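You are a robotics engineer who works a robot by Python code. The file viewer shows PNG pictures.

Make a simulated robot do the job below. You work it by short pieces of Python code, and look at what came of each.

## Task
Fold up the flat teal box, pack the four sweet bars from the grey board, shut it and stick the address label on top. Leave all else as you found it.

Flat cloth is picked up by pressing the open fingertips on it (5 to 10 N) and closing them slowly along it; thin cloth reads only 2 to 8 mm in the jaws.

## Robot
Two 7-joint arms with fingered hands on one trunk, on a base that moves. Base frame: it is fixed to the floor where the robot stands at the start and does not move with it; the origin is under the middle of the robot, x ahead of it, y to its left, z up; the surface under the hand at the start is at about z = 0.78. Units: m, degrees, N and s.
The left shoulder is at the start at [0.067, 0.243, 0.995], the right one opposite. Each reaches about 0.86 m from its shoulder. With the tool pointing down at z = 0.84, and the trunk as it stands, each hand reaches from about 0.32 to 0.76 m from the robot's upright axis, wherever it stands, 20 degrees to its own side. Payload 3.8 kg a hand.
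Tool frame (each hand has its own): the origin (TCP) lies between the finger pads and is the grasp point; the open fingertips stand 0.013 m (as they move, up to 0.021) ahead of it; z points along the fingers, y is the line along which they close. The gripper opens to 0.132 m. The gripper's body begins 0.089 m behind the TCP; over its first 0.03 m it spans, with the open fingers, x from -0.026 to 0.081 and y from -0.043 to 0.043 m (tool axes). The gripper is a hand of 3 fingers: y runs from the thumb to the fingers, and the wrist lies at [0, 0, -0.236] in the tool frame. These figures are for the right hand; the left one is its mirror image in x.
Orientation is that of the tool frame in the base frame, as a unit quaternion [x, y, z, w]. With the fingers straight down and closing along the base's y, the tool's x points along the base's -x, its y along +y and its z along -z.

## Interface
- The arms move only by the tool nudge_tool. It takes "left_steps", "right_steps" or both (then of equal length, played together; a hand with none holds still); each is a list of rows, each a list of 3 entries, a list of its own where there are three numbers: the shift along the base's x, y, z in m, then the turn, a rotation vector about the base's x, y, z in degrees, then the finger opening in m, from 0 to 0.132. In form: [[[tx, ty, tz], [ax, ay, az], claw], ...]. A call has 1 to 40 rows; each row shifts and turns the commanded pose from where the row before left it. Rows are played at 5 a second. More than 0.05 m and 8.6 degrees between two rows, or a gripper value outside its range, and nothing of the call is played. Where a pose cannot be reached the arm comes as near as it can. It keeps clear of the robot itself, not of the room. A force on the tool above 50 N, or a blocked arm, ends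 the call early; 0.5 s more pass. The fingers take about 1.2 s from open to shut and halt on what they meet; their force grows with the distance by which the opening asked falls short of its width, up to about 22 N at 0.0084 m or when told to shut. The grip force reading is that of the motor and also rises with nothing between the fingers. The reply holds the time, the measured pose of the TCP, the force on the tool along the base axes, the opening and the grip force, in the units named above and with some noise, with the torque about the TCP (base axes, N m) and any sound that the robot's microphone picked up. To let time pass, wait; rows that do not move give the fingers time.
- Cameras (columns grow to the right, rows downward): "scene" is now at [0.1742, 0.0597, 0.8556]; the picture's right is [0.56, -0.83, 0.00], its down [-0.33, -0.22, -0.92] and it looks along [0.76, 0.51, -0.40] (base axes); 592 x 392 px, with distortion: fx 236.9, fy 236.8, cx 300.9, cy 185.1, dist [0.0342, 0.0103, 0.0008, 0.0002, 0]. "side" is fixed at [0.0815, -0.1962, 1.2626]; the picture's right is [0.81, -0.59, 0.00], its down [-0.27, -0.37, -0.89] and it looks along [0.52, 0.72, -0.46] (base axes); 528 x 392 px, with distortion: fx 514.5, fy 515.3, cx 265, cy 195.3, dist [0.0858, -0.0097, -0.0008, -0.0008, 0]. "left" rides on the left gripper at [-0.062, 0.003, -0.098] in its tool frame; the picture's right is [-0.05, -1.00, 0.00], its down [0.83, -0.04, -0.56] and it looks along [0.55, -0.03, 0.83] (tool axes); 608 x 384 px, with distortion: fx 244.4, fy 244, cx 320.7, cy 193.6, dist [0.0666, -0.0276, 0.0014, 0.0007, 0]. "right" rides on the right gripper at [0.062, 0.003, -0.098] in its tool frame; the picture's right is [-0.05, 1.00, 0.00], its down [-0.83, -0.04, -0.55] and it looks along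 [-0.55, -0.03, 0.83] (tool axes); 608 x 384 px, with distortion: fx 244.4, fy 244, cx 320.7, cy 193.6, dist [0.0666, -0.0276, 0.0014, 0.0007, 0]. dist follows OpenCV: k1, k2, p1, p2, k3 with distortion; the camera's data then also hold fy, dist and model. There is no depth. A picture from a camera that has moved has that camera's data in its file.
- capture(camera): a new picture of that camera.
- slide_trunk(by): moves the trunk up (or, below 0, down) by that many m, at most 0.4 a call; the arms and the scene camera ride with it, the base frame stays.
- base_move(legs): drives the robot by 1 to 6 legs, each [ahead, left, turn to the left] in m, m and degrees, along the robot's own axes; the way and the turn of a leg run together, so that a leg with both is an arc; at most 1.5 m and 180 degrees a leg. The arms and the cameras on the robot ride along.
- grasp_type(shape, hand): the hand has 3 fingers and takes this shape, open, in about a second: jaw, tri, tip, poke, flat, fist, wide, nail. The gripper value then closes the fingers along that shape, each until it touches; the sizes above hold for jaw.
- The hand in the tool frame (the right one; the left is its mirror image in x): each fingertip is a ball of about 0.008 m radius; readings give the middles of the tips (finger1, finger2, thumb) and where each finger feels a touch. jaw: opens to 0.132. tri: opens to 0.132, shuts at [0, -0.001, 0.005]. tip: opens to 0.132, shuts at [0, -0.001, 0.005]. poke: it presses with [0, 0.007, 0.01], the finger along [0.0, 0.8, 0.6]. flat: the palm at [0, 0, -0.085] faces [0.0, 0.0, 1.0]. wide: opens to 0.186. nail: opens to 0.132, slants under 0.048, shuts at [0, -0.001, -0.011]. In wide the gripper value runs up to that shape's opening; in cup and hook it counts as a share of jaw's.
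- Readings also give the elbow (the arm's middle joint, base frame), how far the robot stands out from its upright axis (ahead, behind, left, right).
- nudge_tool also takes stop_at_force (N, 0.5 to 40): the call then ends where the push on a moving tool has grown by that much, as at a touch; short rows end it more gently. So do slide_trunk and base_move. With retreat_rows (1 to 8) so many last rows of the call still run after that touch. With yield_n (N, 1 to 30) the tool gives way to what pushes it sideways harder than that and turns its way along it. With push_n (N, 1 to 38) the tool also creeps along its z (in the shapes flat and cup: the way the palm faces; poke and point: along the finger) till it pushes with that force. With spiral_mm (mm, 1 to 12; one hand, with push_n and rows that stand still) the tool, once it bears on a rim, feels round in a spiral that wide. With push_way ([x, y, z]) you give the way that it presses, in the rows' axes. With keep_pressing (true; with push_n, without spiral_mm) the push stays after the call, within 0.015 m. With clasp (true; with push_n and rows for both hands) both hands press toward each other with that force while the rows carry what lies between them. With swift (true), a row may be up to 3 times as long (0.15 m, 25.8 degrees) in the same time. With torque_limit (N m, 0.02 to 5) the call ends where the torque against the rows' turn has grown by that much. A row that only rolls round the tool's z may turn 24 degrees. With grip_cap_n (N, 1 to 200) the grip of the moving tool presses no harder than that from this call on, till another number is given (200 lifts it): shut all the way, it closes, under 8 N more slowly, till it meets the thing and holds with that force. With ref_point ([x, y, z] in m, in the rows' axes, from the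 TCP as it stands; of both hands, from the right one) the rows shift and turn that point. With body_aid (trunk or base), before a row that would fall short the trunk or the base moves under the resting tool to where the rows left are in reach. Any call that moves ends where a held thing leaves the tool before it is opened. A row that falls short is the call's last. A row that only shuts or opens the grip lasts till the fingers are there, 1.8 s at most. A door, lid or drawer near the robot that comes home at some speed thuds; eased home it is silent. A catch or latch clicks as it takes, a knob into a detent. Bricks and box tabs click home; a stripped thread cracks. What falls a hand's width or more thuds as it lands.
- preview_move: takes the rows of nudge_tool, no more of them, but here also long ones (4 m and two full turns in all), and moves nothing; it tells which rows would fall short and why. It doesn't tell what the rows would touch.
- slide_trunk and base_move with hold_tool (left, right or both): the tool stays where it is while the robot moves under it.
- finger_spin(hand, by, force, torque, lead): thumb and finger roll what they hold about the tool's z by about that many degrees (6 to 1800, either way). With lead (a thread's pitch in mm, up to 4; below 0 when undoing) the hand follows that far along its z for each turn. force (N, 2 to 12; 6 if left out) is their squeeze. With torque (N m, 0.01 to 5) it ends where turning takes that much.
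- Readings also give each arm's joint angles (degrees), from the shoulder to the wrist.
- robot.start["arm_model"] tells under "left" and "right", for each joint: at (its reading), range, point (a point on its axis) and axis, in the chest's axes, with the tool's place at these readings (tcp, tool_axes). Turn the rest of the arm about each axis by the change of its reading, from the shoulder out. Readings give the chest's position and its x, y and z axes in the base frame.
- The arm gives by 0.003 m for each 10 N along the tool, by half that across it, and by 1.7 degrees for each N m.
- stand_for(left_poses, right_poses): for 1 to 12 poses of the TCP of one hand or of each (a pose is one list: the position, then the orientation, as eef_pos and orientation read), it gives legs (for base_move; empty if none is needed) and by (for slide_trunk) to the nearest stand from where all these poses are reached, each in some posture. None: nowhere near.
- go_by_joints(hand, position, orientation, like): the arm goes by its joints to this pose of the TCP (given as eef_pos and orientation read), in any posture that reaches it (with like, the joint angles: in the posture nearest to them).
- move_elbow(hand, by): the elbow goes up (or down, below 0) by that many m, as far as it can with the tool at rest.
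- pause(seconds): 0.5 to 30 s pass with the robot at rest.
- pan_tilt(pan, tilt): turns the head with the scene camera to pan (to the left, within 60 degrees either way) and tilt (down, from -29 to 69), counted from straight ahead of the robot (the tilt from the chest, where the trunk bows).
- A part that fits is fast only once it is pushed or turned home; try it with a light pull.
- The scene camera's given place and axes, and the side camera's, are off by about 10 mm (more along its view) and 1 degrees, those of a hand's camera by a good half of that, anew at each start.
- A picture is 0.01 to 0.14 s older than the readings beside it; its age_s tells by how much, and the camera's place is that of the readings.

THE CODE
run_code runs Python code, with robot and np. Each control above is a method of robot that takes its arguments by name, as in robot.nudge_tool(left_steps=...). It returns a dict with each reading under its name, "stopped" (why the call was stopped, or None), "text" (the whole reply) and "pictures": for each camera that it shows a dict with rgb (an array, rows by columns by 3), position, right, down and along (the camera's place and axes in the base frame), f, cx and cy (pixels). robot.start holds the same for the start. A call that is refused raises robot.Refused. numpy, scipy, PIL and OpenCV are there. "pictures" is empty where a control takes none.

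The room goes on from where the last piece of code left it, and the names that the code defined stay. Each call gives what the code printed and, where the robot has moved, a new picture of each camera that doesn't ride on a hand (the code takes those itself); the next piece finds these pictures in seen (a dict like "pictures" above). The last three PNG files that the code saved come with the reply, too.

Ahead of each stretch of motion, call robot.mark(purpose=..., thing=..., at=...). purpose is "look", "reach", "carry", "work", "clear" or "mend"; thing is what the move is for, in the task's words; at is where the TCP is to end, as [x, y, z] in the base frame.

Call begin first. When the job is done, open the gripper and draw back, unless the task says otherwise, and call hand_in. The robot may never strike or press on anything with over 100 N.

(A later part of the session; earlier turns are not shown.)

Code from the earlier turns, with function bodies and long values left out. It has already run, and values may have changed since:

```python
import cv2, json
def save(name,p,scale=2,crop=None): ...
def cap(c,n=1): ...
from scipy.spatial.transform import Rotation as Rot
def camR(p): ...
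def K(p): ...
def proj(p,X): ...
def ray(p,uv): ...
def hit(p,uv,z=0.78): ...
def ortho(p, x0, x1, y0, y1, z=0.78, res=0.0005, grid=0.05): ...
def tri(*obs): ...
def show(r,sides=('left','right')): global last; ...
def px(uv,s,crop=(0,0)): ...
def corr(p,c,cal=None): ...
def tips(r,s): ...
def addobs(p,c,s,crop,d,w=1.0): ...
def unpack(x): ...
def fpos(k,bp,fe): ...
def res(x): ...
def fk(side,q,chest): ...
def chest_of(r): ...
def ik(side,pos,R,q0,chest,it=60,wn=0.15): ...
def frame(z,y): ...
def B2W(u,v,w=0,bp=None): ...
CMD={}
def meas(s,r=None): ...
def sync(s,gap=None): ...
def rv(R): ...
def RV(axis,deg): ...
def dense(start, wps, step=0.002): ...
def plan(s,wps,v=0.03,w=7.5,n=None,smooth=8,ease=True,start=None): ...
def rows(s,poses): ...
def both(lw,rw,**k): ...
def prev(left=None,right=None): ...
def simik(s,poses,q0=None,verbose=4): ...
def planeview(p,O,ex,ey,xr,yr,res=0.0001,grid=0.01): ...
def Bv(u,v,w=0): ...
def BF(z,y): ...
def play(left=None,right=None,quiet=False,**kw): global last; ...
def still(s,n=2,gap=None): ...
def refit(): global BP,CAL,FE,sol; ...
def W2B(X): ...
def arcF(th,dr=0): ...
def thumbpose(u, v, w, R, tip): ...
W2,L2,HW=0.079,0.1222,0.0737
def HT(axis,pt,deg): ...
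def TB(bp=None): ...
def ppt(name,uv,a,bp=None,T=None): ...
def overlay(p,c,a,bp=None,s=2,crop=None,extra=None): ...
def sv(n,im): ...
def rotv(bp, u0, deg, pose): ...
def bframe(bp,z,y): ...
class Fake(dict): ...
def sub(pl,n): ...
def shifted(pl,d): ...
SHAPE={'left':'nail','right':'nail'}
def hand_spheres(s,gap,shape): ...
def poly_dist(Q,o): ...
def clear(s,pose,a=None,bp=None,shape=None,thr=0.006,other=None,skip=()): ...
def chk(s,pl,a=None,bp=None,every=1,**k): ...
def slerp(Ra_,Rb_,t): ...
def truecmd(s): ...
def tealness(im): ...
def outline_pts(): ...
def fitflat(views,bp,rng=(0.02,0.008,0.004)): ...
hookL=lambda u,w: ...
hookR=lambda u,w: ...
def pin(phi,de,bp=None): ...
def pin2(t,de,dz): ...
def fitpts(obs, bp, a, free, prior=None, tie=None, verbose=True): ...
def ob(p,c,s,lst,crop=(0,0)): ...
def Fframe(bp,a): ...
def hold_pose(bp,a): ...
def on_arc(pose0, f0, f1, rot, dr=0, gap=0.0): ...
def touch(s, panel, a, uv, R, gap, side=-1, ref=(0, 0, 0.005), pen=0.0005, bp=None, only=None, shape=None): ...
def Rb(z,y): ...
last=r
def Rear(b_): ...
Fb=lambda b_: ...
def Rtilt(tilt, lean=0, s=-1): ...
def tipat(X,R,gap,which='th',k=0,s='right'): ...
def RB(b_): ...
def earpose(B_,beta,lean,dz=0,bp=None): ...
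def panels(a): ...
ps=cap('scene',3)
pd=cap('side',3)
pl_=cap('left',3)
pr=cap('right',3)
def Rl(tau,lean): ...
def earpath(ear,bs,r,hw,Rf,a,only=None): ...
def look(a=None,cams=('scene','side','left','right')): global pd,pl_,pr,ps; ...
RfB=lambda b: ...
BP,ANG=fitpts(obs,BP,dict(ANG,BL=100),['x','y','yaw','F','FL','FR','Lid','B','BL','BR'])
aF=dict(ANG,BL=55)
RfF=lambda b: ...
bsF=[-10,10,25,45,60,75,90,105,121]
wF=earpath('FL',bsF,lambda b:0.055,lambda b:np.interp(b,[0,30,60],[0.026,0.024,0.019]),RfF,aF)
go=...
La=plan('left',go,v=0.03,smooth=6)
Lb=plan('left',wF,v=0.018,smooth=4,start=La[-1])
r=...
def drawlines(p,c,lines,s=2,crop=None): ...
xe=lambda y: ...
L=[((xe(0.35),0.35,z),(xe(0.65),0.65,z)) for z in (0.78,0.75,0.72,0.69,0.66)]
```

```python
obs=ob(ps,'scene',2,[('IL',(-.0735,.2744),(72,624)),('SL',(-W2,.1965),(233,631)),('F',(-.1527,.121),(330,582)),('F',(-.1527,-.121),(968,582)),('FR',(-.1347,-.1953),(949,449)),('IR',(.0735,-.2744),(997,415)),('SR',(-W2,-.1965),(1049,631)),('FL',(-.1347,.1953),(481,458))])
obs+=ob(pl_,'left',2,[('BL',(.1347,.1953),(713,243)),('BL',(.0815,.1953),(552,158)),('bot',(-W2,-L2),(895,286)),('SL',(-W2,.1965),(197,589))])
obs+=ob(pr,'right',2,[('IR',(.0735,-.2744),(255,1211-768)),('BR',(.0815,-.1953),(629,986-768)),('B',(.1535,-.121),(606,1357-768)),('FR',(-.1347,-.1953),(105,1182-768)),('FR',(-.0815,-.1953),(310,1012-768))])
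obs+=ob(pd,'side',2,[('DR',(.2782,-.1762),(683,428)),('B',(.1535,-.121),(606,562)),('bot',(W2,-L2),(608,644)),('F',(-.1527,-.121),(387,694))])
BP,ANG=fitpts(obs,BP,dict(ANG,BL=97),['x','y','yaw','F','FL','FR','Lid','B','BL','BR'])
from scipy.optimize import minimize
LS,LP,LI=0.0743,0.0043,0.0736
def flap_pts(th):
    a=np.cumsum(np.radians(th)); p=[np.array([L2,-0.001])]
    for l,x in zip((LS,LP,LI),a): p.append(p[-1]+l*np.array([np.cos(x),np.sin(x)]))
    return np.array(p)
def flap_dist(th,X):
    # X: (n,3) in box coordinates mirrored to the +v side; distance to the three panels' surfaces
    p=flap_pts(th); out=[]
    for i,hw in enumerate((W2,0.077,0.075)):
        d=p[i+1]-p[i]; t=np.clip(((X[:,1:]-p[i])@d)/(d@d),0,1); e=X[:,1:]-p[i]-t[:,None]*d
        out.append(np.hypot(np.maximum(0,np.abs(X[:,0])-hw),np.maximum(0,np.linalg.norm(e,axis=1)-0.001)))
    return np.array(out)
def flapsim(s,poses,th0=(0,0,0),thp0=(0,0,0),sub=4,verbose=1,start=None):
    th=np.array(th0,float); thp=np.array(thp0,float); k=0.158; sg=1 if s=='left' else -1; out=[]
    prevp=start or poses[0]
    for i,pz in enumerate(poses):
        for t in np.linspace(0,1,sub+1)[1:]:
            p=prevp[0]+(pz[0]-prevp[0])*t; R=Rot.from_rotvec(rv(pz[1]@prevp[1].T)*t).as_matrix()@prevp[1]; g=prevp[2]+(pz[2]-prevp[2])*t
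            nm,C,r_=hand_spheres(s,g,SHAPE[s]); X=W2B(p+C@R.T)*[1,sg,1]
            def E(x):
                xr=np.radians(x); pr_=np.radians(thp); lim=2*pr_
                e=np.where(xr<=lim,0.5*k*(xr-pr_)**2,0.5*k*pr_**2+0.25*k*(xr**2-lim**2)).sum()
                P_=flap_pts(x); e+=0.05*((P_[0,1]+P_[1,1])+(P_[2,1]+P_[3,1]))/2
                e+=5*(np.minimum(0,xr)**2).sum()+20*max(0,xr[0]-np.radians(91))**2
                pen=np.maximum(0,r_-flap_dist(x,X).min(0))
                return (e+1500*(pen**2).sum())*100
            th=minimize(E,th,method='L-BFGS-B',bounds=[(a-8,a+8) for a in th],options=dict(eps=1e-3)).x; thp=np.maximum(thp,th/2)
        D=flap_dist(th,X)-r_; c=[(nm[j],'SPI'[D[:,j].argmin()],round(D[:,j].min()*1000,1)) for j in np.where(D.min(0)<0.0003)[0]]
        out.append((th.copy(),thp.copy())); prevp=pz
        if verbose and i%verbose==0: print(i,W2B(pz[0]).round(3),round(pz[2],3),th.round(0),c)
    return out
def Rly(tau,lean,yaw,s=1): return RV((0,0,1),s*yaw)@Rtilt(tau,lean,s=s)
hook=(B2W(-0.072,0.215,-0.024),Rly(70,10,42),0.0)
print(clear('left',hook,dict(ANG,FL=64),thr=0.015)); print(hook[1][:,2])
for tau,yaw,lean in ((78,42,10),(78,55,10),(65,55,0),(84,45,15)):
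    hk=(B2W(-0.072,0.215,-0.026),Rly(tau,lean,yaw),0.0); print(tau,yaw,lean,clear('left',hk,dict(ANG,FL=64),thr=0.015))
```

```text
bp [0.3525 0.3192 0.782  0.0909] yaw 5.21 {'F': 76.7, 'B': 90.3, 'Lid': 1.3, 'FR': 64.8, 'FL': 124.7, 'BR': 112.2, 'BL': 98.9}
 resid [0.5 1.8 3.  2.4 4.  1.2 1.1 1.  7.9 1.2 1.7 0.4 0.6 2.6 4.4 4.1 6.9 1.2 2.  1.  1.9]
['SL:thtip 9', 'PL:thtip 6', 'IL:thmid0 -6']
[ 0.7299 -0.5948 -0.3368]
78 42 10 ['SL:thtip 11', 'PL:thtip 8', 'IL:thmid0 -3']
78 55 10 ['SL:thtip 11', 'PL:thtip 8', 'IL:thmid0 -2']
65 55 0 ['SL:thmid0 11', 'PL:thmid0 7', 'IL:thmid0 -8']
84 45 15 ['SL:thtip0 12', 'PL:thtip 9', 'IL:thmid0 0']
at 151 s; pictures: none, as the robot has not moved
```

```python
def rollpose(S,phi,rf,d,u=0.0,lean=10,s='left',outer='f',pen=0.0003,gap=None):
    # outer part on the outer wall at rf, the other part on the inner wall at d
    sg=1 if s=='left' else -1
    p=flap_pts((S,phi/2,phi/2)); a0=np.radians(S); a2=np.radians(S+phi)
    ro,ri=(0.0085,0.0092) if outer=='f' else (0.0092,0.0085)
    A=p[0]+rf*np.array([np.cos(a0),np.sin(a0)])+(ro+0.001-pen)*np.array([np.sin(a0),-np.cos(a0)])
    Bq=p[2]+d*np.array([np.cos(a2),np.sin(a2)])+(ri+0.001-pen)*np.array([np.sin(a2),-np.cos(a2)])
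    e=A-Bq; tau=np.degrees(np.arctan2(-e[1],e[0])); g=max(0,np.linalg.norm(e)-0.017) if gap is None else gap
    R=Rb(np.array([np.sin(np.radians(lean)),-sg*np.cos(np.radians(lean))*np.sin(np.radians(tau)),-np.cos(np.radians(lean))*np.cos(np.radians(tau))]),np.array([0,sg*e[0],e[1]])*(1 if outer=='f' else -1))
    M=(A+Bq)/2
    return (B2W(u,sg*M[0],M[1])-R@np.array([0,0,0.0045]),R,g),tau
app=[(B2W(-0.04,0.15,0.038),Rly(44,0,4),0),(B2W(-0.078,0.2,0.034),Rly(54,6,18),0),(B2W(-0.108,0.216,0.006),Rly(66,10,30),0),(B2W(-0.106,0.216,-0.030),Rly(72,10,35),0),(B2W(-0.09,0.214,-0.037),Rly(74,10,35),0),(B2W(-0.066,0.21,-0.036),Rly(74,10,35),0)]
La=plan('left',app,v=0.03,smooth=6); print(len(La)); chk('left',La,dict(ANG,FL=64,F=74),thr=0.006)
lift=[(B2W(-0.064,0.206,-0.005),Rly(74,10,34),0),(B2W(-0.058,0.196,0.022),Rly(72,10,28),0),(B2W(-0.042,0.18,0.04),Rly(68,8,20),0),(B2W(-0.02,0.165,0.05),Rly(68,4,14),0)]
Lb=plan('left',lift,v=0.015,smooth=5,start=La[-1]); print(len(Lb)); chk('left',Lb,None,thr=0.012)
o=flapsim('left',Lb,start=La[-1])
for S,phi,rf,d in ((72,10,0.05,0.02),(84,25,0.052,0.038),(90,45,0.054,0.046),(90,70,0.054,0.05),(90,90,0.052,0.05),(90,115,0.047,0.05),(90,140,0.04,0.05),(90,160,0.032,0.05),(90,180,0.026,0.05)):
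    pz,tau=rollpose(S,phi,rf,d)
    print(S,phi,W2B(pz[0]).round(3),'tau',round(tau),'gap',round(pz[2],3),clear('left',pz,dict(ANG,B=87,Lid=0,BL=90,FL=90,SL=S,PL=phi/2,IL=phi/2),thr=0.004))
```

```text
10
  l 0 ['FL:f1mid -12']
  l 1 ['FL:thmid0 -11']
  l 5 ['IL:f1tip0 4']
  l 9 ['IL:thmid -7']
10
  l 3 ['table:f1tip0 11']
0 [-0.066  0.209 -0.029] 0.0 [10.  3.  2.] [('thmid', 'I', np.float64(-0.1)), ('thprox0', 'I', np.float64(0.3))]
1 [-0.065  0.208 -0.017] 0.0 [17.  5.  4.] [('thmid', 'I', np.float64(-0.1)), ('thprox0', 'I', np.float64(-0.2))]
2 [-0.064  0.205 -0.004] 0.0 [23.  8.  7.] [('thprox0', 'I', np.float64(-0.2))]
3 [-0.061  0.201  0.008] 0.0 [30. 11. 10.] [('thprox0', 'I', np.float64(-0.2))]
4 [-0.058  0.196  0.02 ] 0.0 [35. 14. 12.] [('thprox0', 'I', np.float64(-0.2))]
5 [-0.051  0.189  0.029] 0.0 [40. 15. 13.] [('thtip', 'S', np.float64(-0.0)), ('thprox0', 'I', np.float64(-0.2))]
6 [-0.044  0.182  0.038] 0.0 [49. 10.  9.] [('thtip0', 'S', np.float64(-0.1)), ('thtip', 'S', np.float64(-0.1)), ('thprox0', 'I', np.float64(-0.1))]
7 [-0.034  0.175  0.043] 0.0 [56.  7.  7.] [('thtip0', 'S', np.float64(-0.4))]
8 [-0.025  0.169  0.048] 0.0 [63.  8.  7.] [('thtip0', 'S', np.float64(-0.4))]
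9 [-0.02   0.165  0.05 ] 0.0 [66.  8.  7.] [('thtip0', 'S', np.float64(-0.5))]
72 10 [-0.001  0.157  0.067] tau 104 gap 0.033 ['table:wrist -21', 'SL:f2tip0 -3', 'IL:thtip0 -1']
84 25 [-0.001  0.136  0.084] tau 81 gap 0.05 ['SL:f2tip0 -3', 'IL:thtip0 -1']
90 45 [-0.001  0.117  0.087] tau 60 gap 0.056 ['FL:f2tip0 -0', 'BL:f1tip0 3', 'SL:f2tip0 -3', 'IL:thtip0 -1']
90 70 [-0.001  0.107  0.081] tau 42 gap 0.058 ['FL:f2tip0 0', 'BL:f1tip0 2', 'SL:f2tip0 -2', 'IL:thtip0 -1']
90 90 [-0.001  0.102  0.072] tau 30 gap 0.055 ['FL:f2tip0 0', 'BL:f1tip0 2', 'SL:f2tip0 -2', 'IL:thtip0 -1']
90 115 [-0.001  0.101  0.059] tau 16 gap 0.048 ['FL:f2tip0 0', 'BL:f1tip0 1', 'SL:f2tip0 -1', 'IL:thtip0 -1']
90 140 [-0.001  0.105  0.045] tau 4 gap 0.036 ['FL:f2tip0 1', 'BL:f1tip0 1', 'SL:f2tip0 -1', 'IL:thtip0 -1']
90 160 [-0.001  0.111  0.035] tau -1 gap 0.023 ['FL:f2tip0 1', 'BL:f1tip0 1', 'SL:f1tip0 -1', 'IL:thtip0 -1']
90 180 [-0.001  0.119  0.029] tau -4 gap 0.006 ['FL:f2tip0 1', 'BL:f1tip0 1', 'SL:f1tip0 -1', 'IL:thtip0 -1']
at 151 s; pictures: none, as the robot has not moved
```

```python
def rollpose(S,phi,rf,d,u=0.0,lean=10,s='left',outer='f',pen=0.0003,gap=None):
    sg=1 if s=='left' else -1
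    p=flap_pts((S,phi/2,phi/2)); a0=np.radians(S); a2=np.radians(S+phi); ex=0
    for it in range(2):
        ro,ri=(0.0085+ex,0.0092) if outer=='f' else (0.0092,0.0085+ex)
        A=p[0]+rf*np.array([np.cos(a0),np.sin(a0)])+(ro+0.001-pen)*np.array([np.sin(a0),-np.cos(a0)])
        Bq=p[2]+d*np.array([np.cos(a2),np.sin(a2)])+(ri+0.001-pen)*np.array([np.sin(a2),-np.cos(a2)])
        e=A-Bq; tau=np.degrees(np.arctan2(-e[1],e[0])); g=max(0,np.linalg.norm(e)-0.017) if gap is None else gap
        ex=0.012*abs(np.sin(np.radians(lean))*np.sin(np.radians(tau+(90-(S if outer=='f' else S+phi)))))
    R=Rb(np.array([np.sin(np.radians(lean)),-sg*np.cos(np.radians(lean))*np.sin(np.radians(tau)),-np.cos(np.radians(lean))*np.cos(np.radians(tau))]),np.array([0,sg*e[0],e[1]])*(1 if outer=='f' else -1))
    M=(A+Bq)/2
    return (B2W(u,sg*M[0],M[1])-R@np.array([0,0,0.0045]),R,g),tau
RH=Rly(72,8,48)
app=[(B2W(-0.04,0.15,0.038),Rly(44,0,6),0),(B2W(-0.075,0.182,0.034),Rly(52,4,22),0),(B2W(-0.11,0.19,0.008),Rly(64,8,38),0),(B2W(-0.108,0.187,-0.028),Rly(70,8,46),0),(B2W(-0.09,0.184,-0.038),RH,0),(B2W(-0.066,0.182,-0.038),RH,0)]
La=plan('left',app,v=0.03,smooth=6); print(len(La)); chk('left',La,dict(ANG,FL=64,F=74),thr=0.007)
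lift=[(B2W(-0.066,0.182,-0.005),RH,0),(B2W(-0.064,0.178,0.018),Rly(70,8,42),0),(B2W(-0.052,0.171,0.036),Rly(68,6,30),0),(B2W(-0.036,0.166,0.046),Rly(68,4,20),0)]
Lb=plan('left',lift,v=0.015,smooth=5,start=La[-1]); print(len(Lb)); chk('left',Lb,None,thr=0.012)
o=flapsim('left',Lb,start=La[-1])
up=[(B2W(-0.02,0.156,0.056),Rly(72,2,14),0.0),(B2W(-0.01,0.14,0.072),Rly(75,0,12),0.028),rollpose(88,32,0.054,0.04,u=-0.003)[0],rollpose(89.5,48,0.054,0.047)[0]]
Lc=plan('left',up,v=0.015,smooth=5,start=Lb[-1]); print(len(Lc)); chk('left',Lc,dict(ANG,B=86,Lid=0,BL=90,FL=90),thr=0.008,skip=('SL','PL','IL'))
o2=flapsim('left',Lc,o[-1][0],o[-1][1],start=Lb[-1])
prev(La+Lb+Lc)
```

```text
11
  l 0 ['FL:f1mid -12']
  l 1 ['FL:f1tip0 -9']
  l 2 ['FL:thtip0 0']
  l 5 ['SL:f1tip0 5', 'PL:f1tip0 6']
  l 6 ['SL:f1tip0 6']
  l 9 ['SL:thmid 4']
  l 10 ['SL:thmid -9', 'PL:thmid -5', 'IL:thmid -1']
8
0 [-0.066  0.182 -0.031] 0.0 [21. -0. -0.] [('thprox0', 'S', np.float64(-0.3))]
1 [-0.066  0.182 -0.017] 0.0 [29. -0. -0.] [('thmid', 'S', np.float64(-0.0)), ('thprox0', 'S', np.float64(-0.5))]
2 [-0.066  0.181 -0.003] 0.0 [37. -0. -0.] [('thmid', 'S', np.float64(-0.4))]
3 [-0.064  0.179  0.012] 0.0 [45.  6.  3.] [('thmid', 'P', np.float64(0.0)), ('thmid', 'I', np.float64(-0.4)), ('thprox0', 'I', np.float64(0.1))]
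4 [-0.059  0.175  0.025] 0.0 [51. 12.  9.] [('thmid', 'I', np.float64(-0.1)), ('thprox0', 'I', np.float64(-0.2))]
5 [-0.052  0.171  0.036] 0.0 [55. 10.  9.] [('thtip0', 'S', np.float64(-0.2)), ('thtip', 'S', np.float64(0.1)), ('thmid', 'I', np.float64(0.1)), ('thmid', 'I', np.float64(0.0)), ('thmid', 'I', np.float64(-0.0)), ('thprox0', 'I', np.float64(-0.1))]
6 [-0.042  0.168  0.042] 0.0 [61.  6.  5.] [('thtip0', 'S', np.float64(-0.5))]
7 [-0.036  0.166  0.046] 0.0 [64.  6.  5.] [('thtip0', 'S', np.float64(-0.5))]
8
  l 4 ['FL:f2tip0 5']
  l 5 ['FL:f2tip0 2', 'BL:f1tip0 6']
  l 6 ['FL:f2tip0 2', 'BL:f1tip0 5']
  l 7 ['FL:f2tip0 2', 'BL:f1tip0 5']
0 [-0.031  0.163  0.049] 0.0 [68.  6.  5.] [('thtip0', 'S', np.float64(-0.5))]
1 [-0.022  0.157  0.055] 0.0 [74.  7.  5.] [('thtip0', 'S', np.float64(-0.5))]
2 [-0.016  0.149  0.063] 0.012 [83.  8.  5.] [('thtip0', 'P', np.float64(-0.5))]
3 [-0.01   0.141  0.072] 0.027 [86. 17. 13.] [('thtip0', 'I', np.float64(-0.5))]
4 [-0.006  0.132  0.081] 0.043 [86. 19. 17.] [('f2tip0', 'S', np.float64(-0.4)), ('thtip0', 'I', np.float64(-0.2))]
5 [-0.003  0.125  0.086] 0.053 [88. 20. 17.] [('f2tip0', 'S', np.float64(-0.4)), ('thtip0', 'I', np.float64(-0.2))]
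6 [-0.002  0.12   0.087] 0.056 [89. 23. 21.] [('f2tip0', 'S', np.float64(-0.4)), ('thtip0', 'I', np.float64(-0.2))]
7 [-0.001  0.117  0.087] 0.058 [89. 25. 23.] [('f2tip0', 'S', np.float64(-0.4)), ('thtip0', 'I', np.float64(-0.2))]
PREVIEW: every row is in reach
left fingertips at the last pose, as now bent (base frame): [[0.353, 0.436, 0.865], [0.33, 0.431, 0.863], [0.341, 0.432, 0.869]]
at 153 s; pictures: scene, side
```

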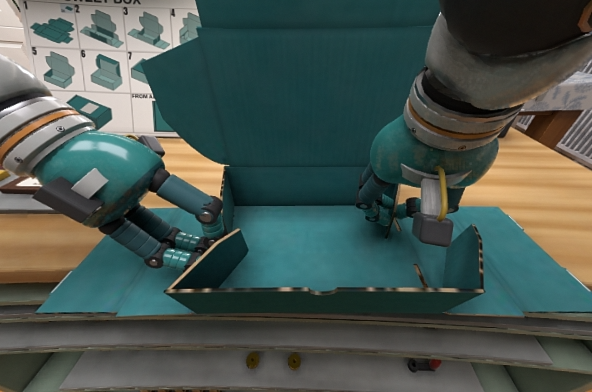

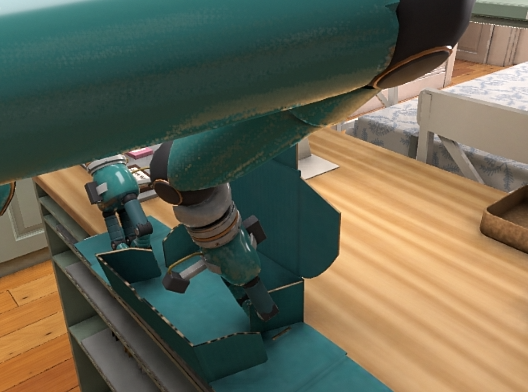

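```python
RH=Rly(82,4,48)
app=[(B2W(-0.04,0.15,0.038),Rly(46,0,8),0),(B2W(-0.075,0.182,0.034),Rly(58,2,24),0),(B2W(-0.112,0.19,0.008),Rly(72,4,38),0),(B2W(-0.11,0.187,-0.028),Rly(80,4,46),0),(B2W(-0.092,0.184,-0.040),RH,0),(B2W(-0.068,0.182,-0.039),RH,0)]
La=plan('left',app,v=0.03,smooth=6); print(len(La)); chk('left',La,dict(ANG,FL=64,F=74),thr=0.007)
lift=[(B2W(-0.067,0.182,-0.005),RH,0),(B2W(-0.064,0.178,0.018),Rly(77,4,42),0),(B2W(-0.054,0.172,0.035),Rly(71,4,31),0)]
Lb=plan('left',lift,v=0.015,smooth=5,start=La[-1]); print(len(Lb)); chk('left',Lb,None,thr=0.012)
o=flapsim('left',Lb,start=La[-1])
r=prev(La+Lb)
if 'every row is in reach' in r['text']:
    robot.mark(purpose='reach',thing='teal box (left side flap)',at=[float(x) for x in La[-1][0]])
    r=play(La); ANG.update(FL=64,F=74); look()
```

```text
11
  l 0 ['FL:f1mid -12']
  l 1 ['FL:thmid0 -10']
  l 2 ['FL:thtip0 -1']
  l 5 ['SL:f1tip0 5', 'PL:f1tip0 6']
  l 6 ['SL:f1tip0 7']
  l 10 ['SL:thmid -3', 'PL:thmid -1', 'IL:thmid 0']
7
0 [-0.068  0.182 -0.032] 0.0 [ 8. -0. -0.] [('thmid', 'S', np.float64(-0.1)), ('thmid', 'S', np.float64(0.1))]
1 [-0.067  0.182 -0.019] 0.0 [18. -0. -0.] [('thmid', 'S', np.float64(-0.2))]
2 [-0.067  0.182 -0.005] 0.0 [27. -0. -0.] [('thmid', 'S', np.float64(-0.3))]
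3 [-0.065  0.18   0.008] 0.0 [38.  1. -0.] [('thmid', 'P', np.float64(-0.3))]
4 [-0.062  0.177  0.021] 0.0 [46.  9.  6.] [('thmid', 'I', np.float64(-0.0)), ('thmid', 'I', np.float64(-0.2))]
5 [-0.057  0.174  0.03 ] 0.0 [50. 11.  9.] [('thmid', 'I', np.float64(-0.1)), ('thmid', 'I', np.float64(-0.1)), ('thmid', 'I', np.float64(-0.1)), ('thprox0', 'I', np.float64(-0.1))]
6 [-0.054  0.172  0.035] 0.0 [54.  8.  7.] [('thtip0', 'S', np.float64(-0.3)), ('thtip', 'S', np.float64(0.2)), ('thmid', 'I', np.float64(0.2)), ('thprox0', 'I', np.float64(-0.1))]
PREVIEW: every row is in reach
left fingertips at the last pose, as now bent (base frame): [[0.295, 0.489, 0.814], [0.275, 0.476, 0.811], [0.285, 0.482, 0.818]]
t 158.3 stopped None
left pos [0.2675, 0.4926, 0.7428] q [-0.317, 0.684, -0.575, 0.317] F [-0.3, 0.3, 0.5] gap 0.0002 grip 22.0 wide J [-22.7, 20.6, -9.2, 106.9, -55.0, 29.9, -120.9]
  >> right_touch: [[0.0116, 0.003, 0.0024], [-0.0111, 0.0017, 0.0032], [-0.0013, 0.0003, 0.0006]]
  >> left joints allow a turn about the tool's z of: [60.0, -360.0]
  >> stops so far: 1
at 160 s; pictures: scene, side, a.png, c.png, b.png
```

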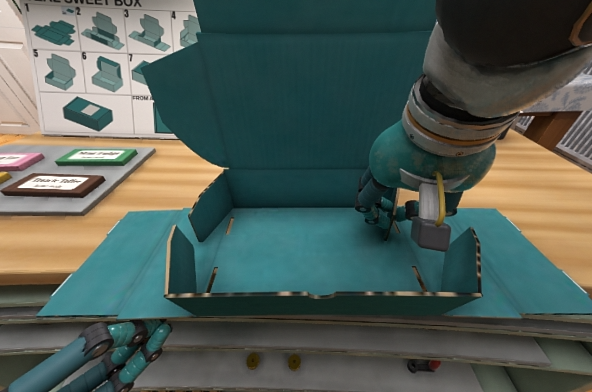

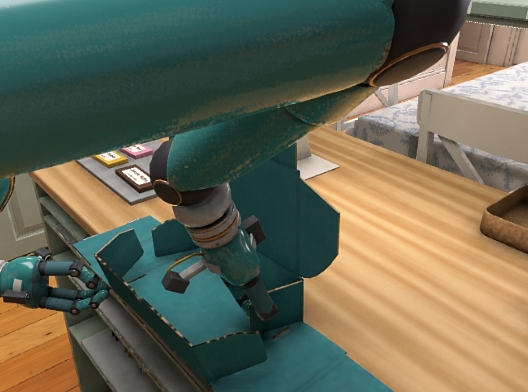

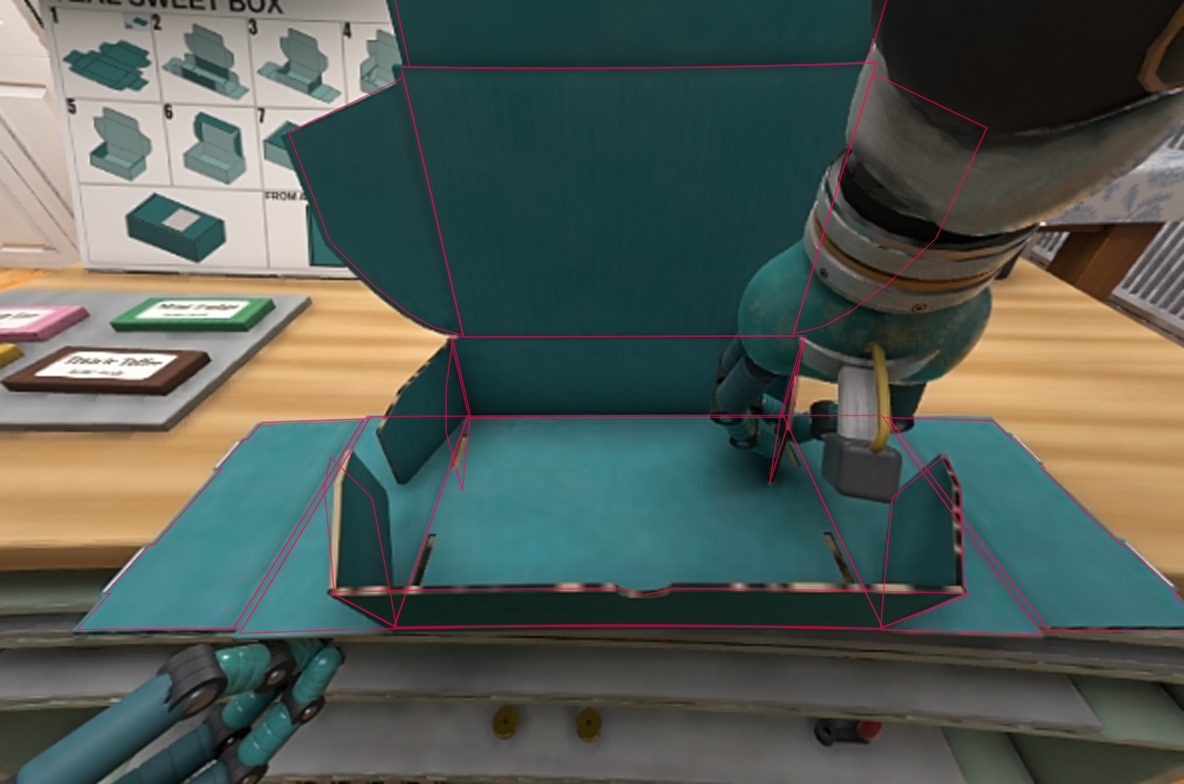

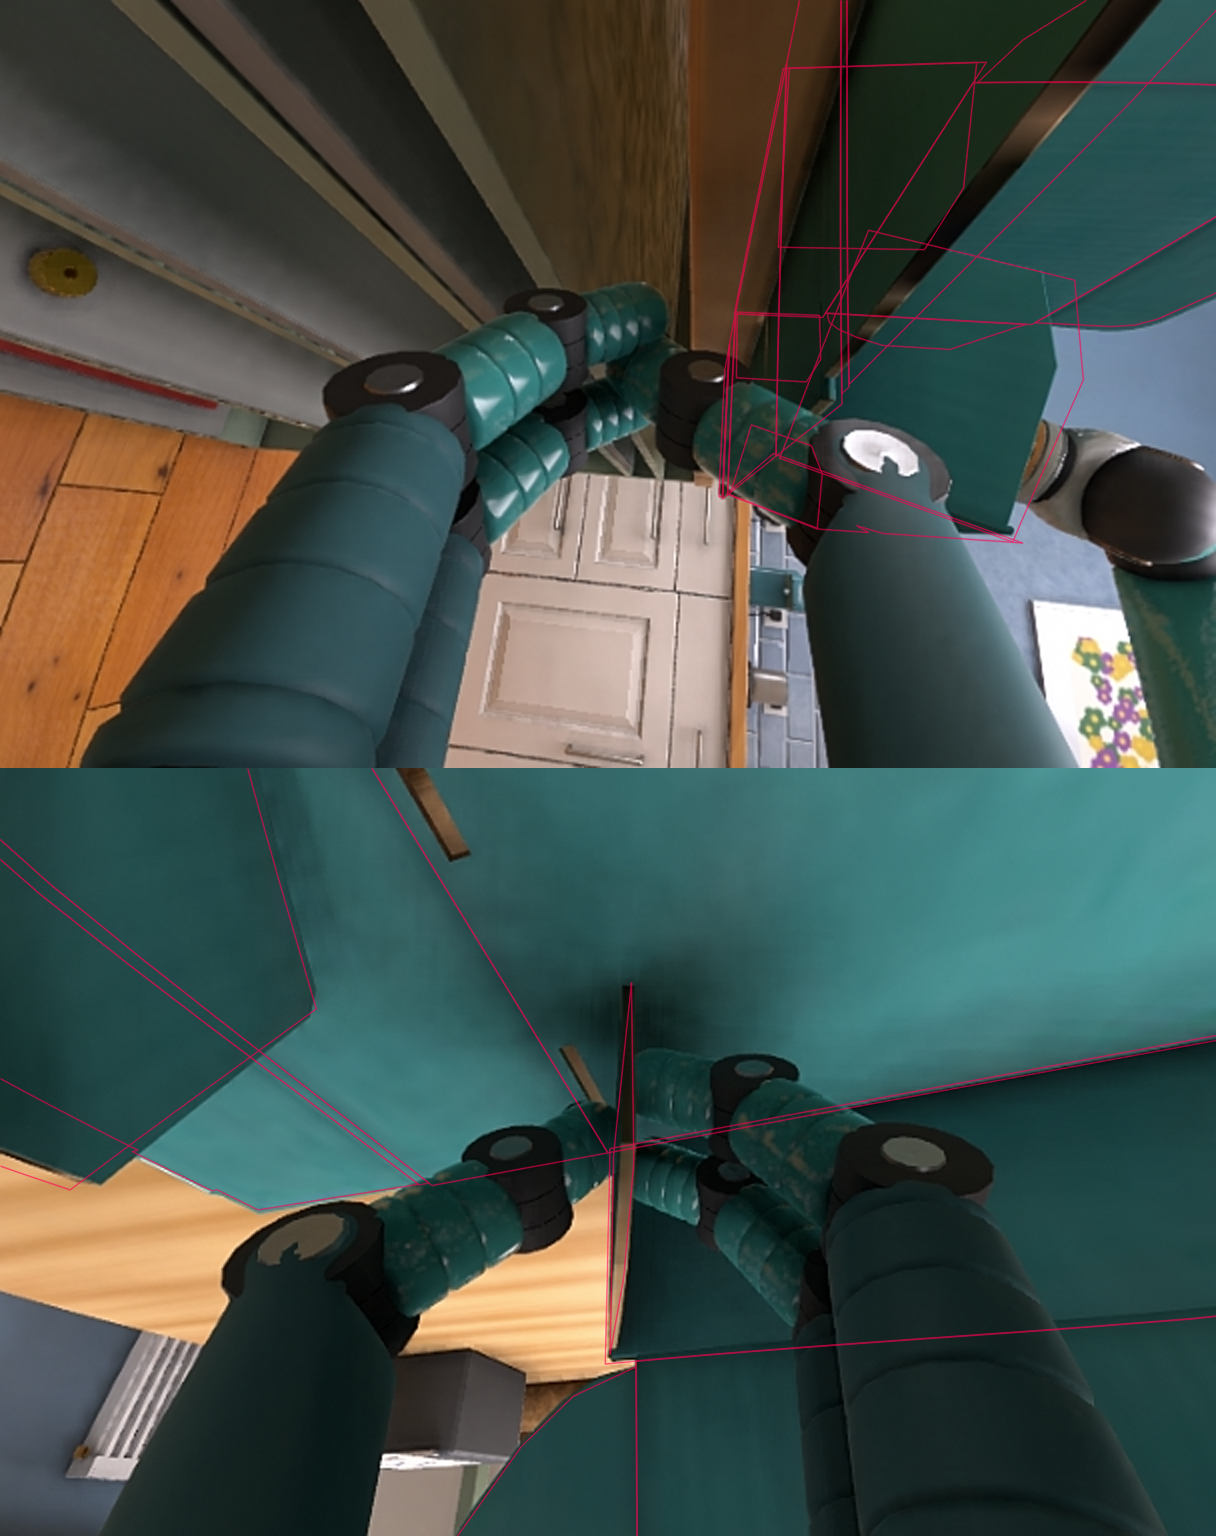

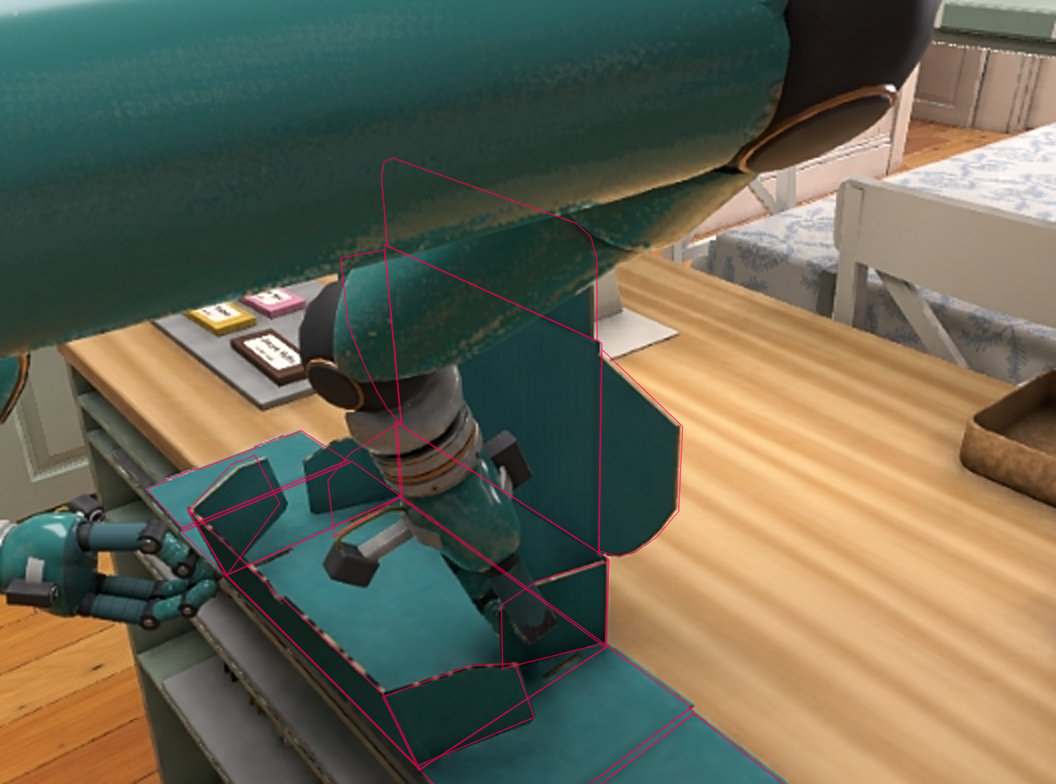

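```python
print(last['right_contact_force'],last['right_eef_pos'],CMD['right'][0],earpose(91,112,22)[0], last['chest position'])
ANG.update(BL=62,FL=70)
rw=[earpose(84,112,12),earpose(73,112,-3)]
Rp=plan('right',rw,v=0.012,w=6); print(len(Rp))
r=prev(None,Rp)
robot.mark(purpose='work',thing='teal box (back wall)',at=[float(x) for x in Rp[-1][0]])
r=play(None,Rp); print(r['left_contact_force']); ANG.update(B=73,Lid=-3); look()
```

```text
[-0.2, -2.6, 8.1] [0.3871, 0.2224, 0.8208] [0.387 0.223 0.821] [0.3876 0.2215 0.8255] [-0.0493, 0.3132, 1.1707]
6
PREVIEW: every row is in reach
right fingertips at the last pose, as now bent (base frame): [[0.395, 0.236, 0.834], [0.417, 0.226, 0.834], [0.402, 0.217, 0.838]]
t 163.6 stopped None
right pos [0.4053, 0.2249, 0.8395] q [0.144, 0.989, 0.005, -0.025] F [0.4, 0.0, 5.9] gap 0.0094 grip 21.9 jaw J [103.4, 43.8, -104.9, 96.6, 99.6, -60.1, -4.1]
  >> right_touch: [[0.0107, 0.003, 0.0033], [-0.0123, 0.0043, 0.0025], [-0.0006, 0.0007, 0.0006]]
  >> right joints allow a turn about the tool's z of: [200.0, -160.0]
  >> stops so far: 1
[0.2, -0.3, 0.1]
at 165 s; pictures: scene, side, a.png, c.png, b.png
```

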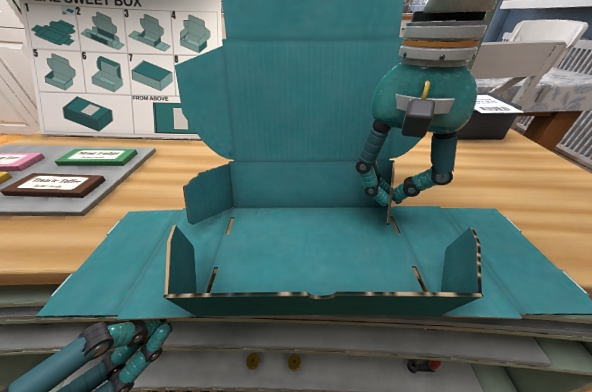

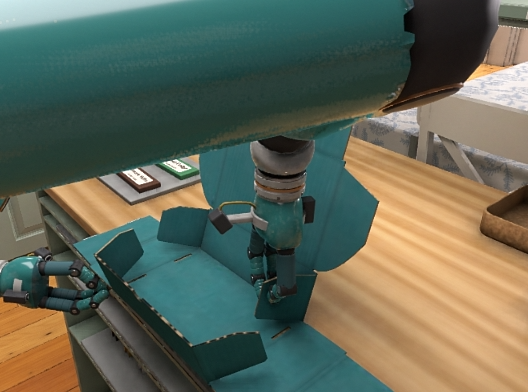

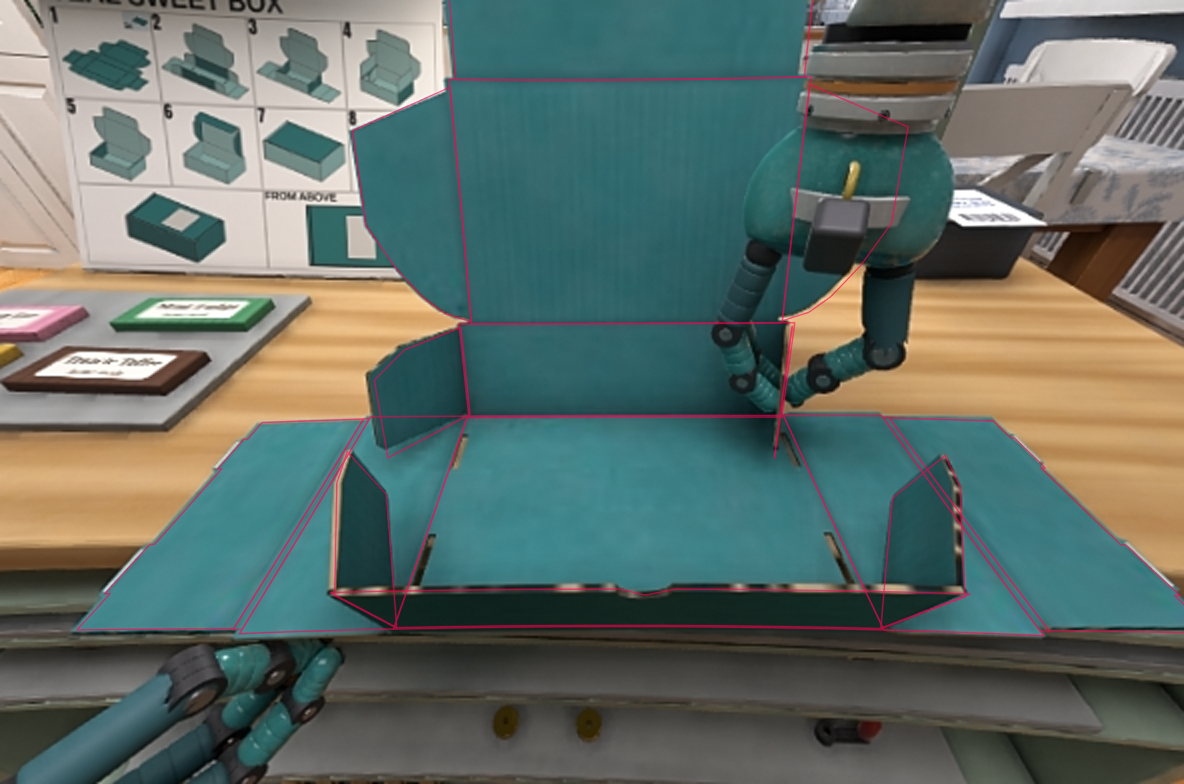

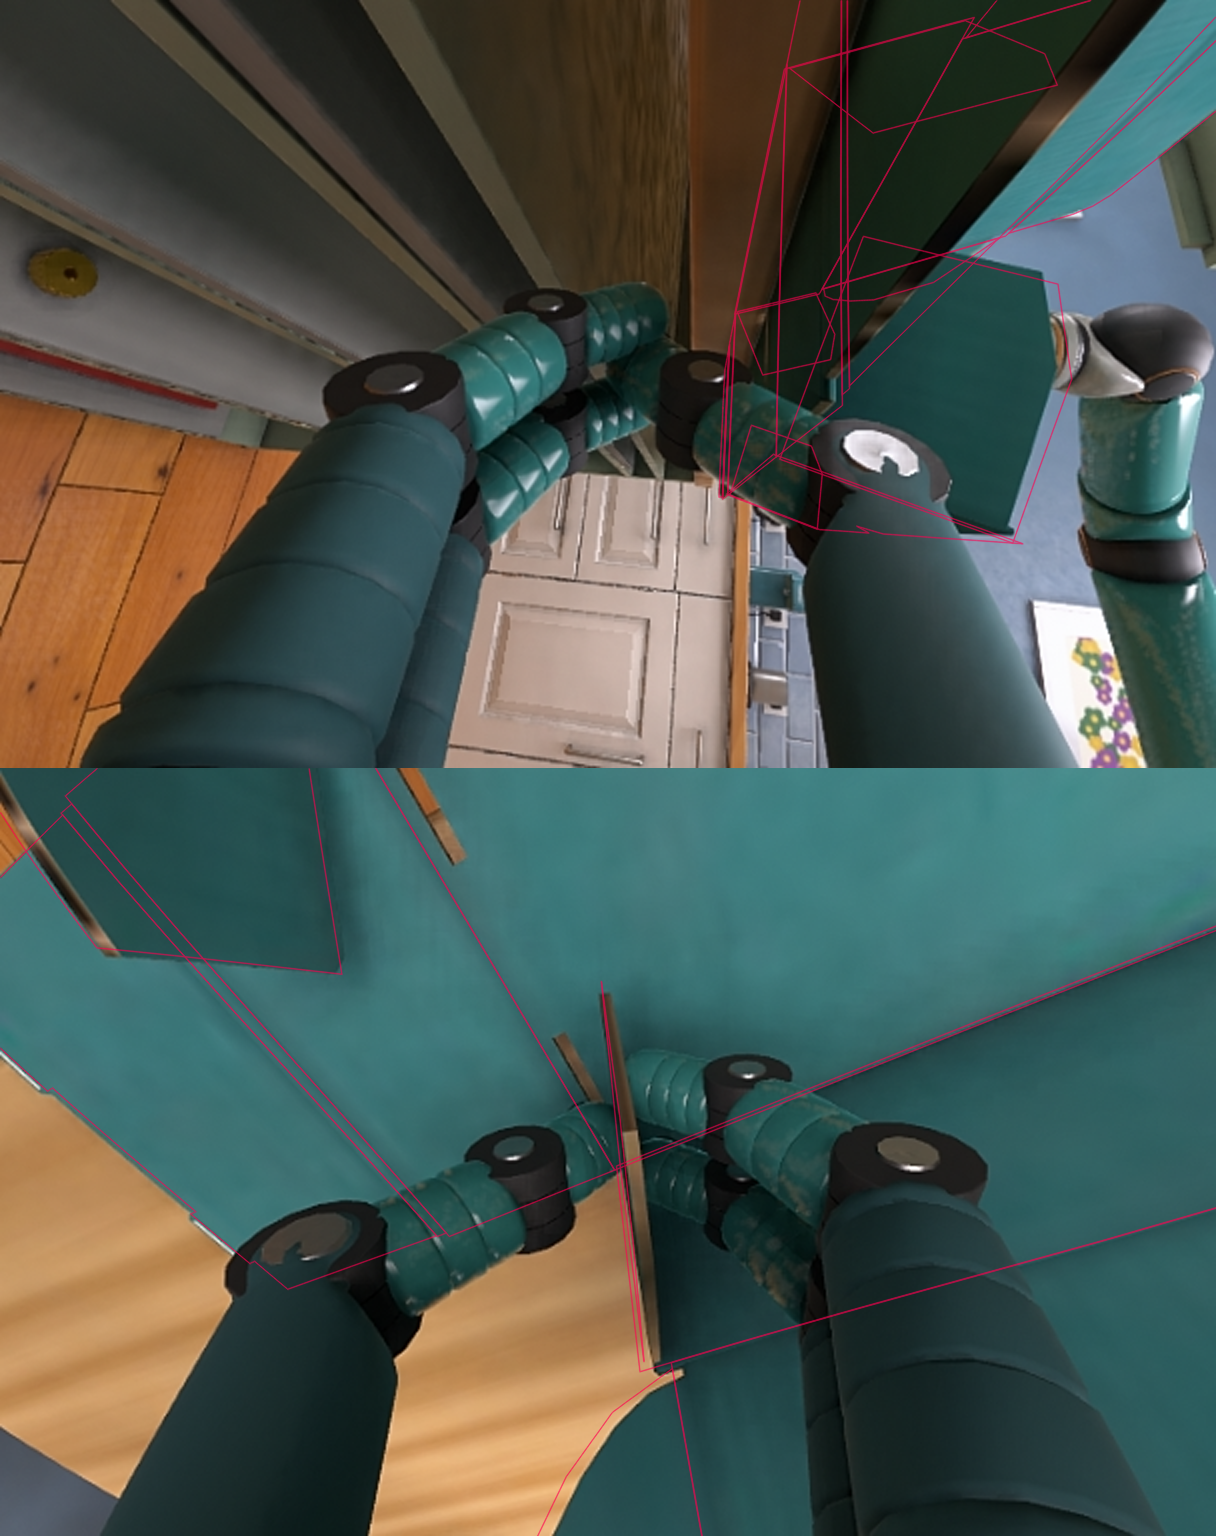

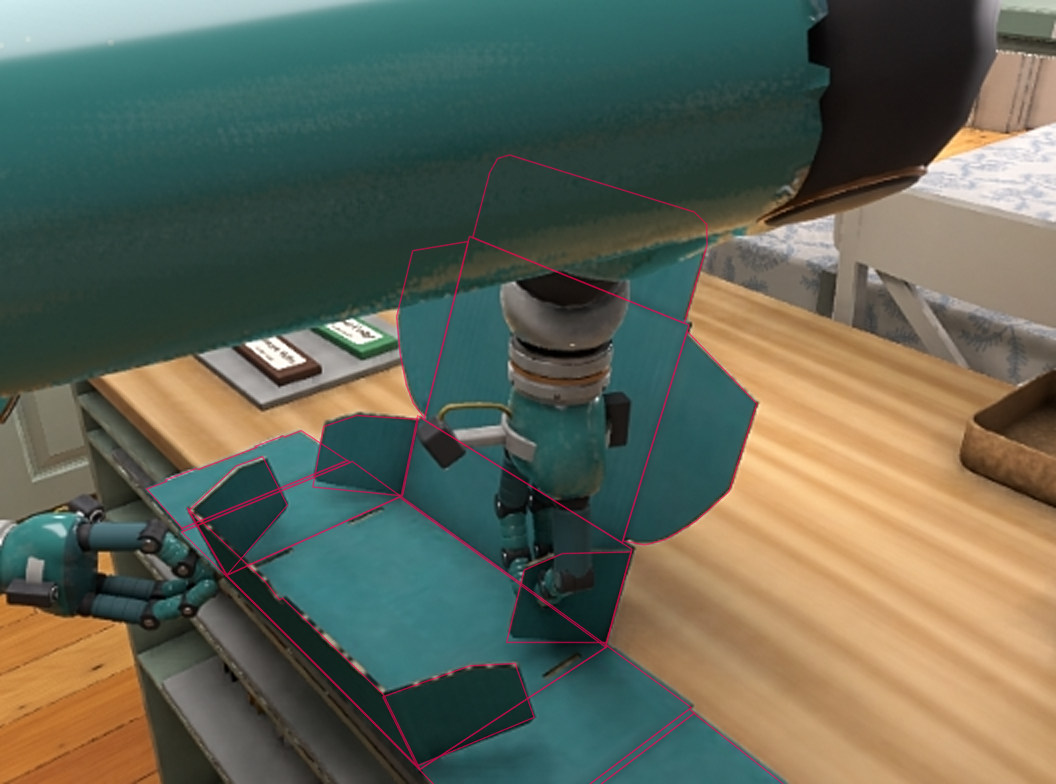

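```python
ANG.update(B=72,BL=58,Lid=-2)
lift=[(B2W(-0.065,0.192,-0.008),RH,0),(B2W(-0.061,0.196,0.025),Rly(81,4,42),0),(B2W(-0.05,0.19,0.052),Rly(79,3,32),0.004),(B2W(-0.032,0.174,0.069),Rly(79,2,21),0.028),(B2W(-0.016,0.155,0.078),Rly(80,0,13),0.044),rollpose(76,42,0.055,0.038,u=-0.008)[0]]
Lb=plan('left',lift,v=0.014,smooth=5); print(len(Lb)); chk('left',Lb,None,thr=0.012)
o=flapsim('left',Lb,start=CMD['left'])
up=[rollpose(84,48,0.055,0.044,u=-0.003)[0],rollpose(89.5,60,0.054,0.049)[0],rollpose(89.5,80,0.053,0.05)[0]]
Lc=plan('left',up,v=0.012,smooth=5,start=Lb[-1]); print(len(Lc)); chk('left',Lc,dict(ANG,B=87,Lid=0,BL=90,FL=90),thr=0.008,skip=('SL','PL','IL','FL','BL'))
o2=flapsim('left',Lc,o[-1][0],o[-1][1],start=Lb[-1])
r=prev(Lb+Lc)
```

```text
14
0 [-0.067  0.184 -0.033] 0.0 [ 7. -0. -0.] [('thmid', 'S', np.float64(-0.1))]
1 [-0.066  0.188 -0.022] 0.0 [14. -0. -0.] [('thmid', 'S', np.float64(-0.2))]
2 [-0.065  0.191 -0.009] 0.0 [21.  2.  1.] [('thmid', 'I', np.float64(-0.2))]
3 [-0.064  0.193  0.003] 0.0 [28.  5.  3.] [('thmid', 'I', np.float64(-0.2)), ('thmid', 'I', np.float64(0.1))]
4 [-0.062  0.195  0.016] 0.0 [32.  9.  7.] [('thmid', 'I', np.float64(-0.1)), ('thmid', 'I', np.float64(-0.1))]
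5 [-0.059  0.195  0.029] 0.001 [36. 11.  9.] [('thtip0', 'P', np.float64(-0.1)), ('thmid', 'I', np.float64(0.2)), ('thmid', 'I', np.float64(-0.1))]
6 [-0.055  0.193  0.041] 0.002 [44.  7.  5.] [('thtip0', 'I', np.float64(-0.3)), ('thprox0', 'I', np.float64(-0.0))]
7 [-0.049  0.189  0.052] 0.004 [50.  9.  7.] [('thtip0', 'I', np.float64(-0.3))]
8 [-0.042  0.183  0.06 ] 0.015 [58. 11.  9.] [('thtip0', 'I', np.float64(-0.3))]
9 [-0.034  0.176  0.067] 0.026 [62. 17. 13.] [('thtip0', 'I', np.float64(-0.3))]
10 [-0.026  0.167  0.072] 0.034 [64. 23. 20.] [('thtip0', 'I', np.float64(-0.4))]
11 [-0.018  0.157  0.077] 0.042 [65. 27. 24.] [('f2tip0', 'S', np.float64(-0.1)), ('thtip0', 'I', np.float64(-0.3))]
12 [-0.012  0.148  0.081] 0.047 [72. 24. 22.] [('f2tip0', 'S', np.float64(-0.2)), ('thtip0', 'I', np.float64(-0.2))]
13 [-0.009  0.143  0.083] 0.049 [76. 23. 20.] [('f2tip0', 'S', np.float64(-0.3)), ('thtip0', 'I', np.float64(-0.2))]
7
0 [-0.007  0.139  0.084] 0.05 [78. 23. 21.] [('f2tip0', 'S', np.float64(-0.3)), ('thtip0', 'I', np.float64(-0.2))]
1 [-0.005  0.131  0.085] 0.053 [82. 25. 22.] [('f2tip0', 'S', np.float64(-0.3)), ('thtip0', 'I', np.float64(-0.2))]
2 [-0.003  0.123  0.086] 0.056 [85. 27. 25.] [('f2tip0', 'S', np.float64(-0.3)), ('thtip0', 'I', np.float64(-0.2))]
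3 [-0.002  0.115  0.085] 0.058 [88. 30. 28.] [('f2tip0', 'S', np.float64(-0.3)), ('thtip0', 'I', np.float64(-0.3))]
4 [-0.001  0.11   0.083] 0.059 [89. 34. 32.] [('f2tip0', 'S', np.float64(-0.3)), ('thtip0', 'I', np.float64(-0.3))]
5 [-0.001  0.107  0.079] 0.058 [89. 39. 36.] [('f2tip0', 'S', np.float64(-0.3)), ('thtip0', 'I', np.float64(-0.3))]
6 [-0.001  0.106  0.077] 0.057 [89. 41. 39.] [('f2tip0', 'S', np.float64(-0.3)), ('thtip0', 'I', np.float64(-0.3))]
PREVIEW: every row is in reach
left fingertips at the last pose, as now bent (base frame): [[0.354, 0.425, 0.857], [0.331, 0.42, 0.853], [0.342, 0.422, 0.858]]
at 167 s; pictures: scene, side
```

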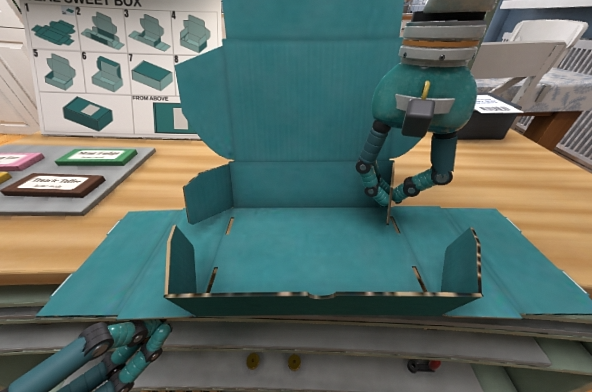

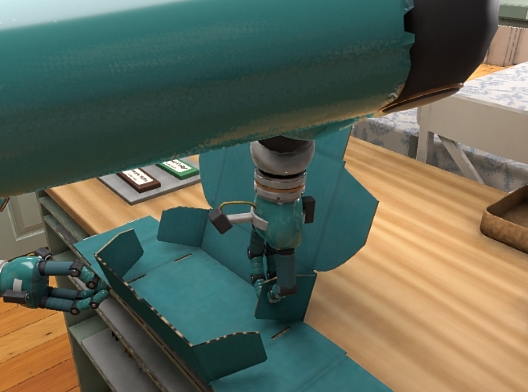

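```python
for p in Lb:
    if p[2]<0.0035: p[2]=0.0
robot.mark(purpose='work',thing='teal box (left side wall)',at=[float(x) for x in Lb[-1][0]])
r=play(Lb); print(r['right_contact_force']); ANG.update(SL=76,PL=23,IL=20,BL=85,FL=86); look()
```

```text
t 170.6 stopped None
left pos [0.331, 0.4608, 0.8652] q [-0.09, 0.78, -0.611, 0.099] F [0.1, 2.0, -1.3] gap 0.0566 grip 0.1 wide J [9.4, 56.0, -20.8, 110.6, -53.3, 42.6, -87.8]
  >> left_touch: [-, -, [-0.0053, -0.0498, 0.0054]]
  >> right_touch: [[0.0132, 0.0042, 0.005], [-0.0108, 0.0012, 0.0047], [-0.0009, -0.0018, 0.0001]]
  >> left joints allow a turn about the tool's z of: [100.0, -350.0]
  >> stops so far: 1
[0.4, -2.8, 5.5]
at 171 s; pictures: scene, side, a.png, c.png, b.png
```

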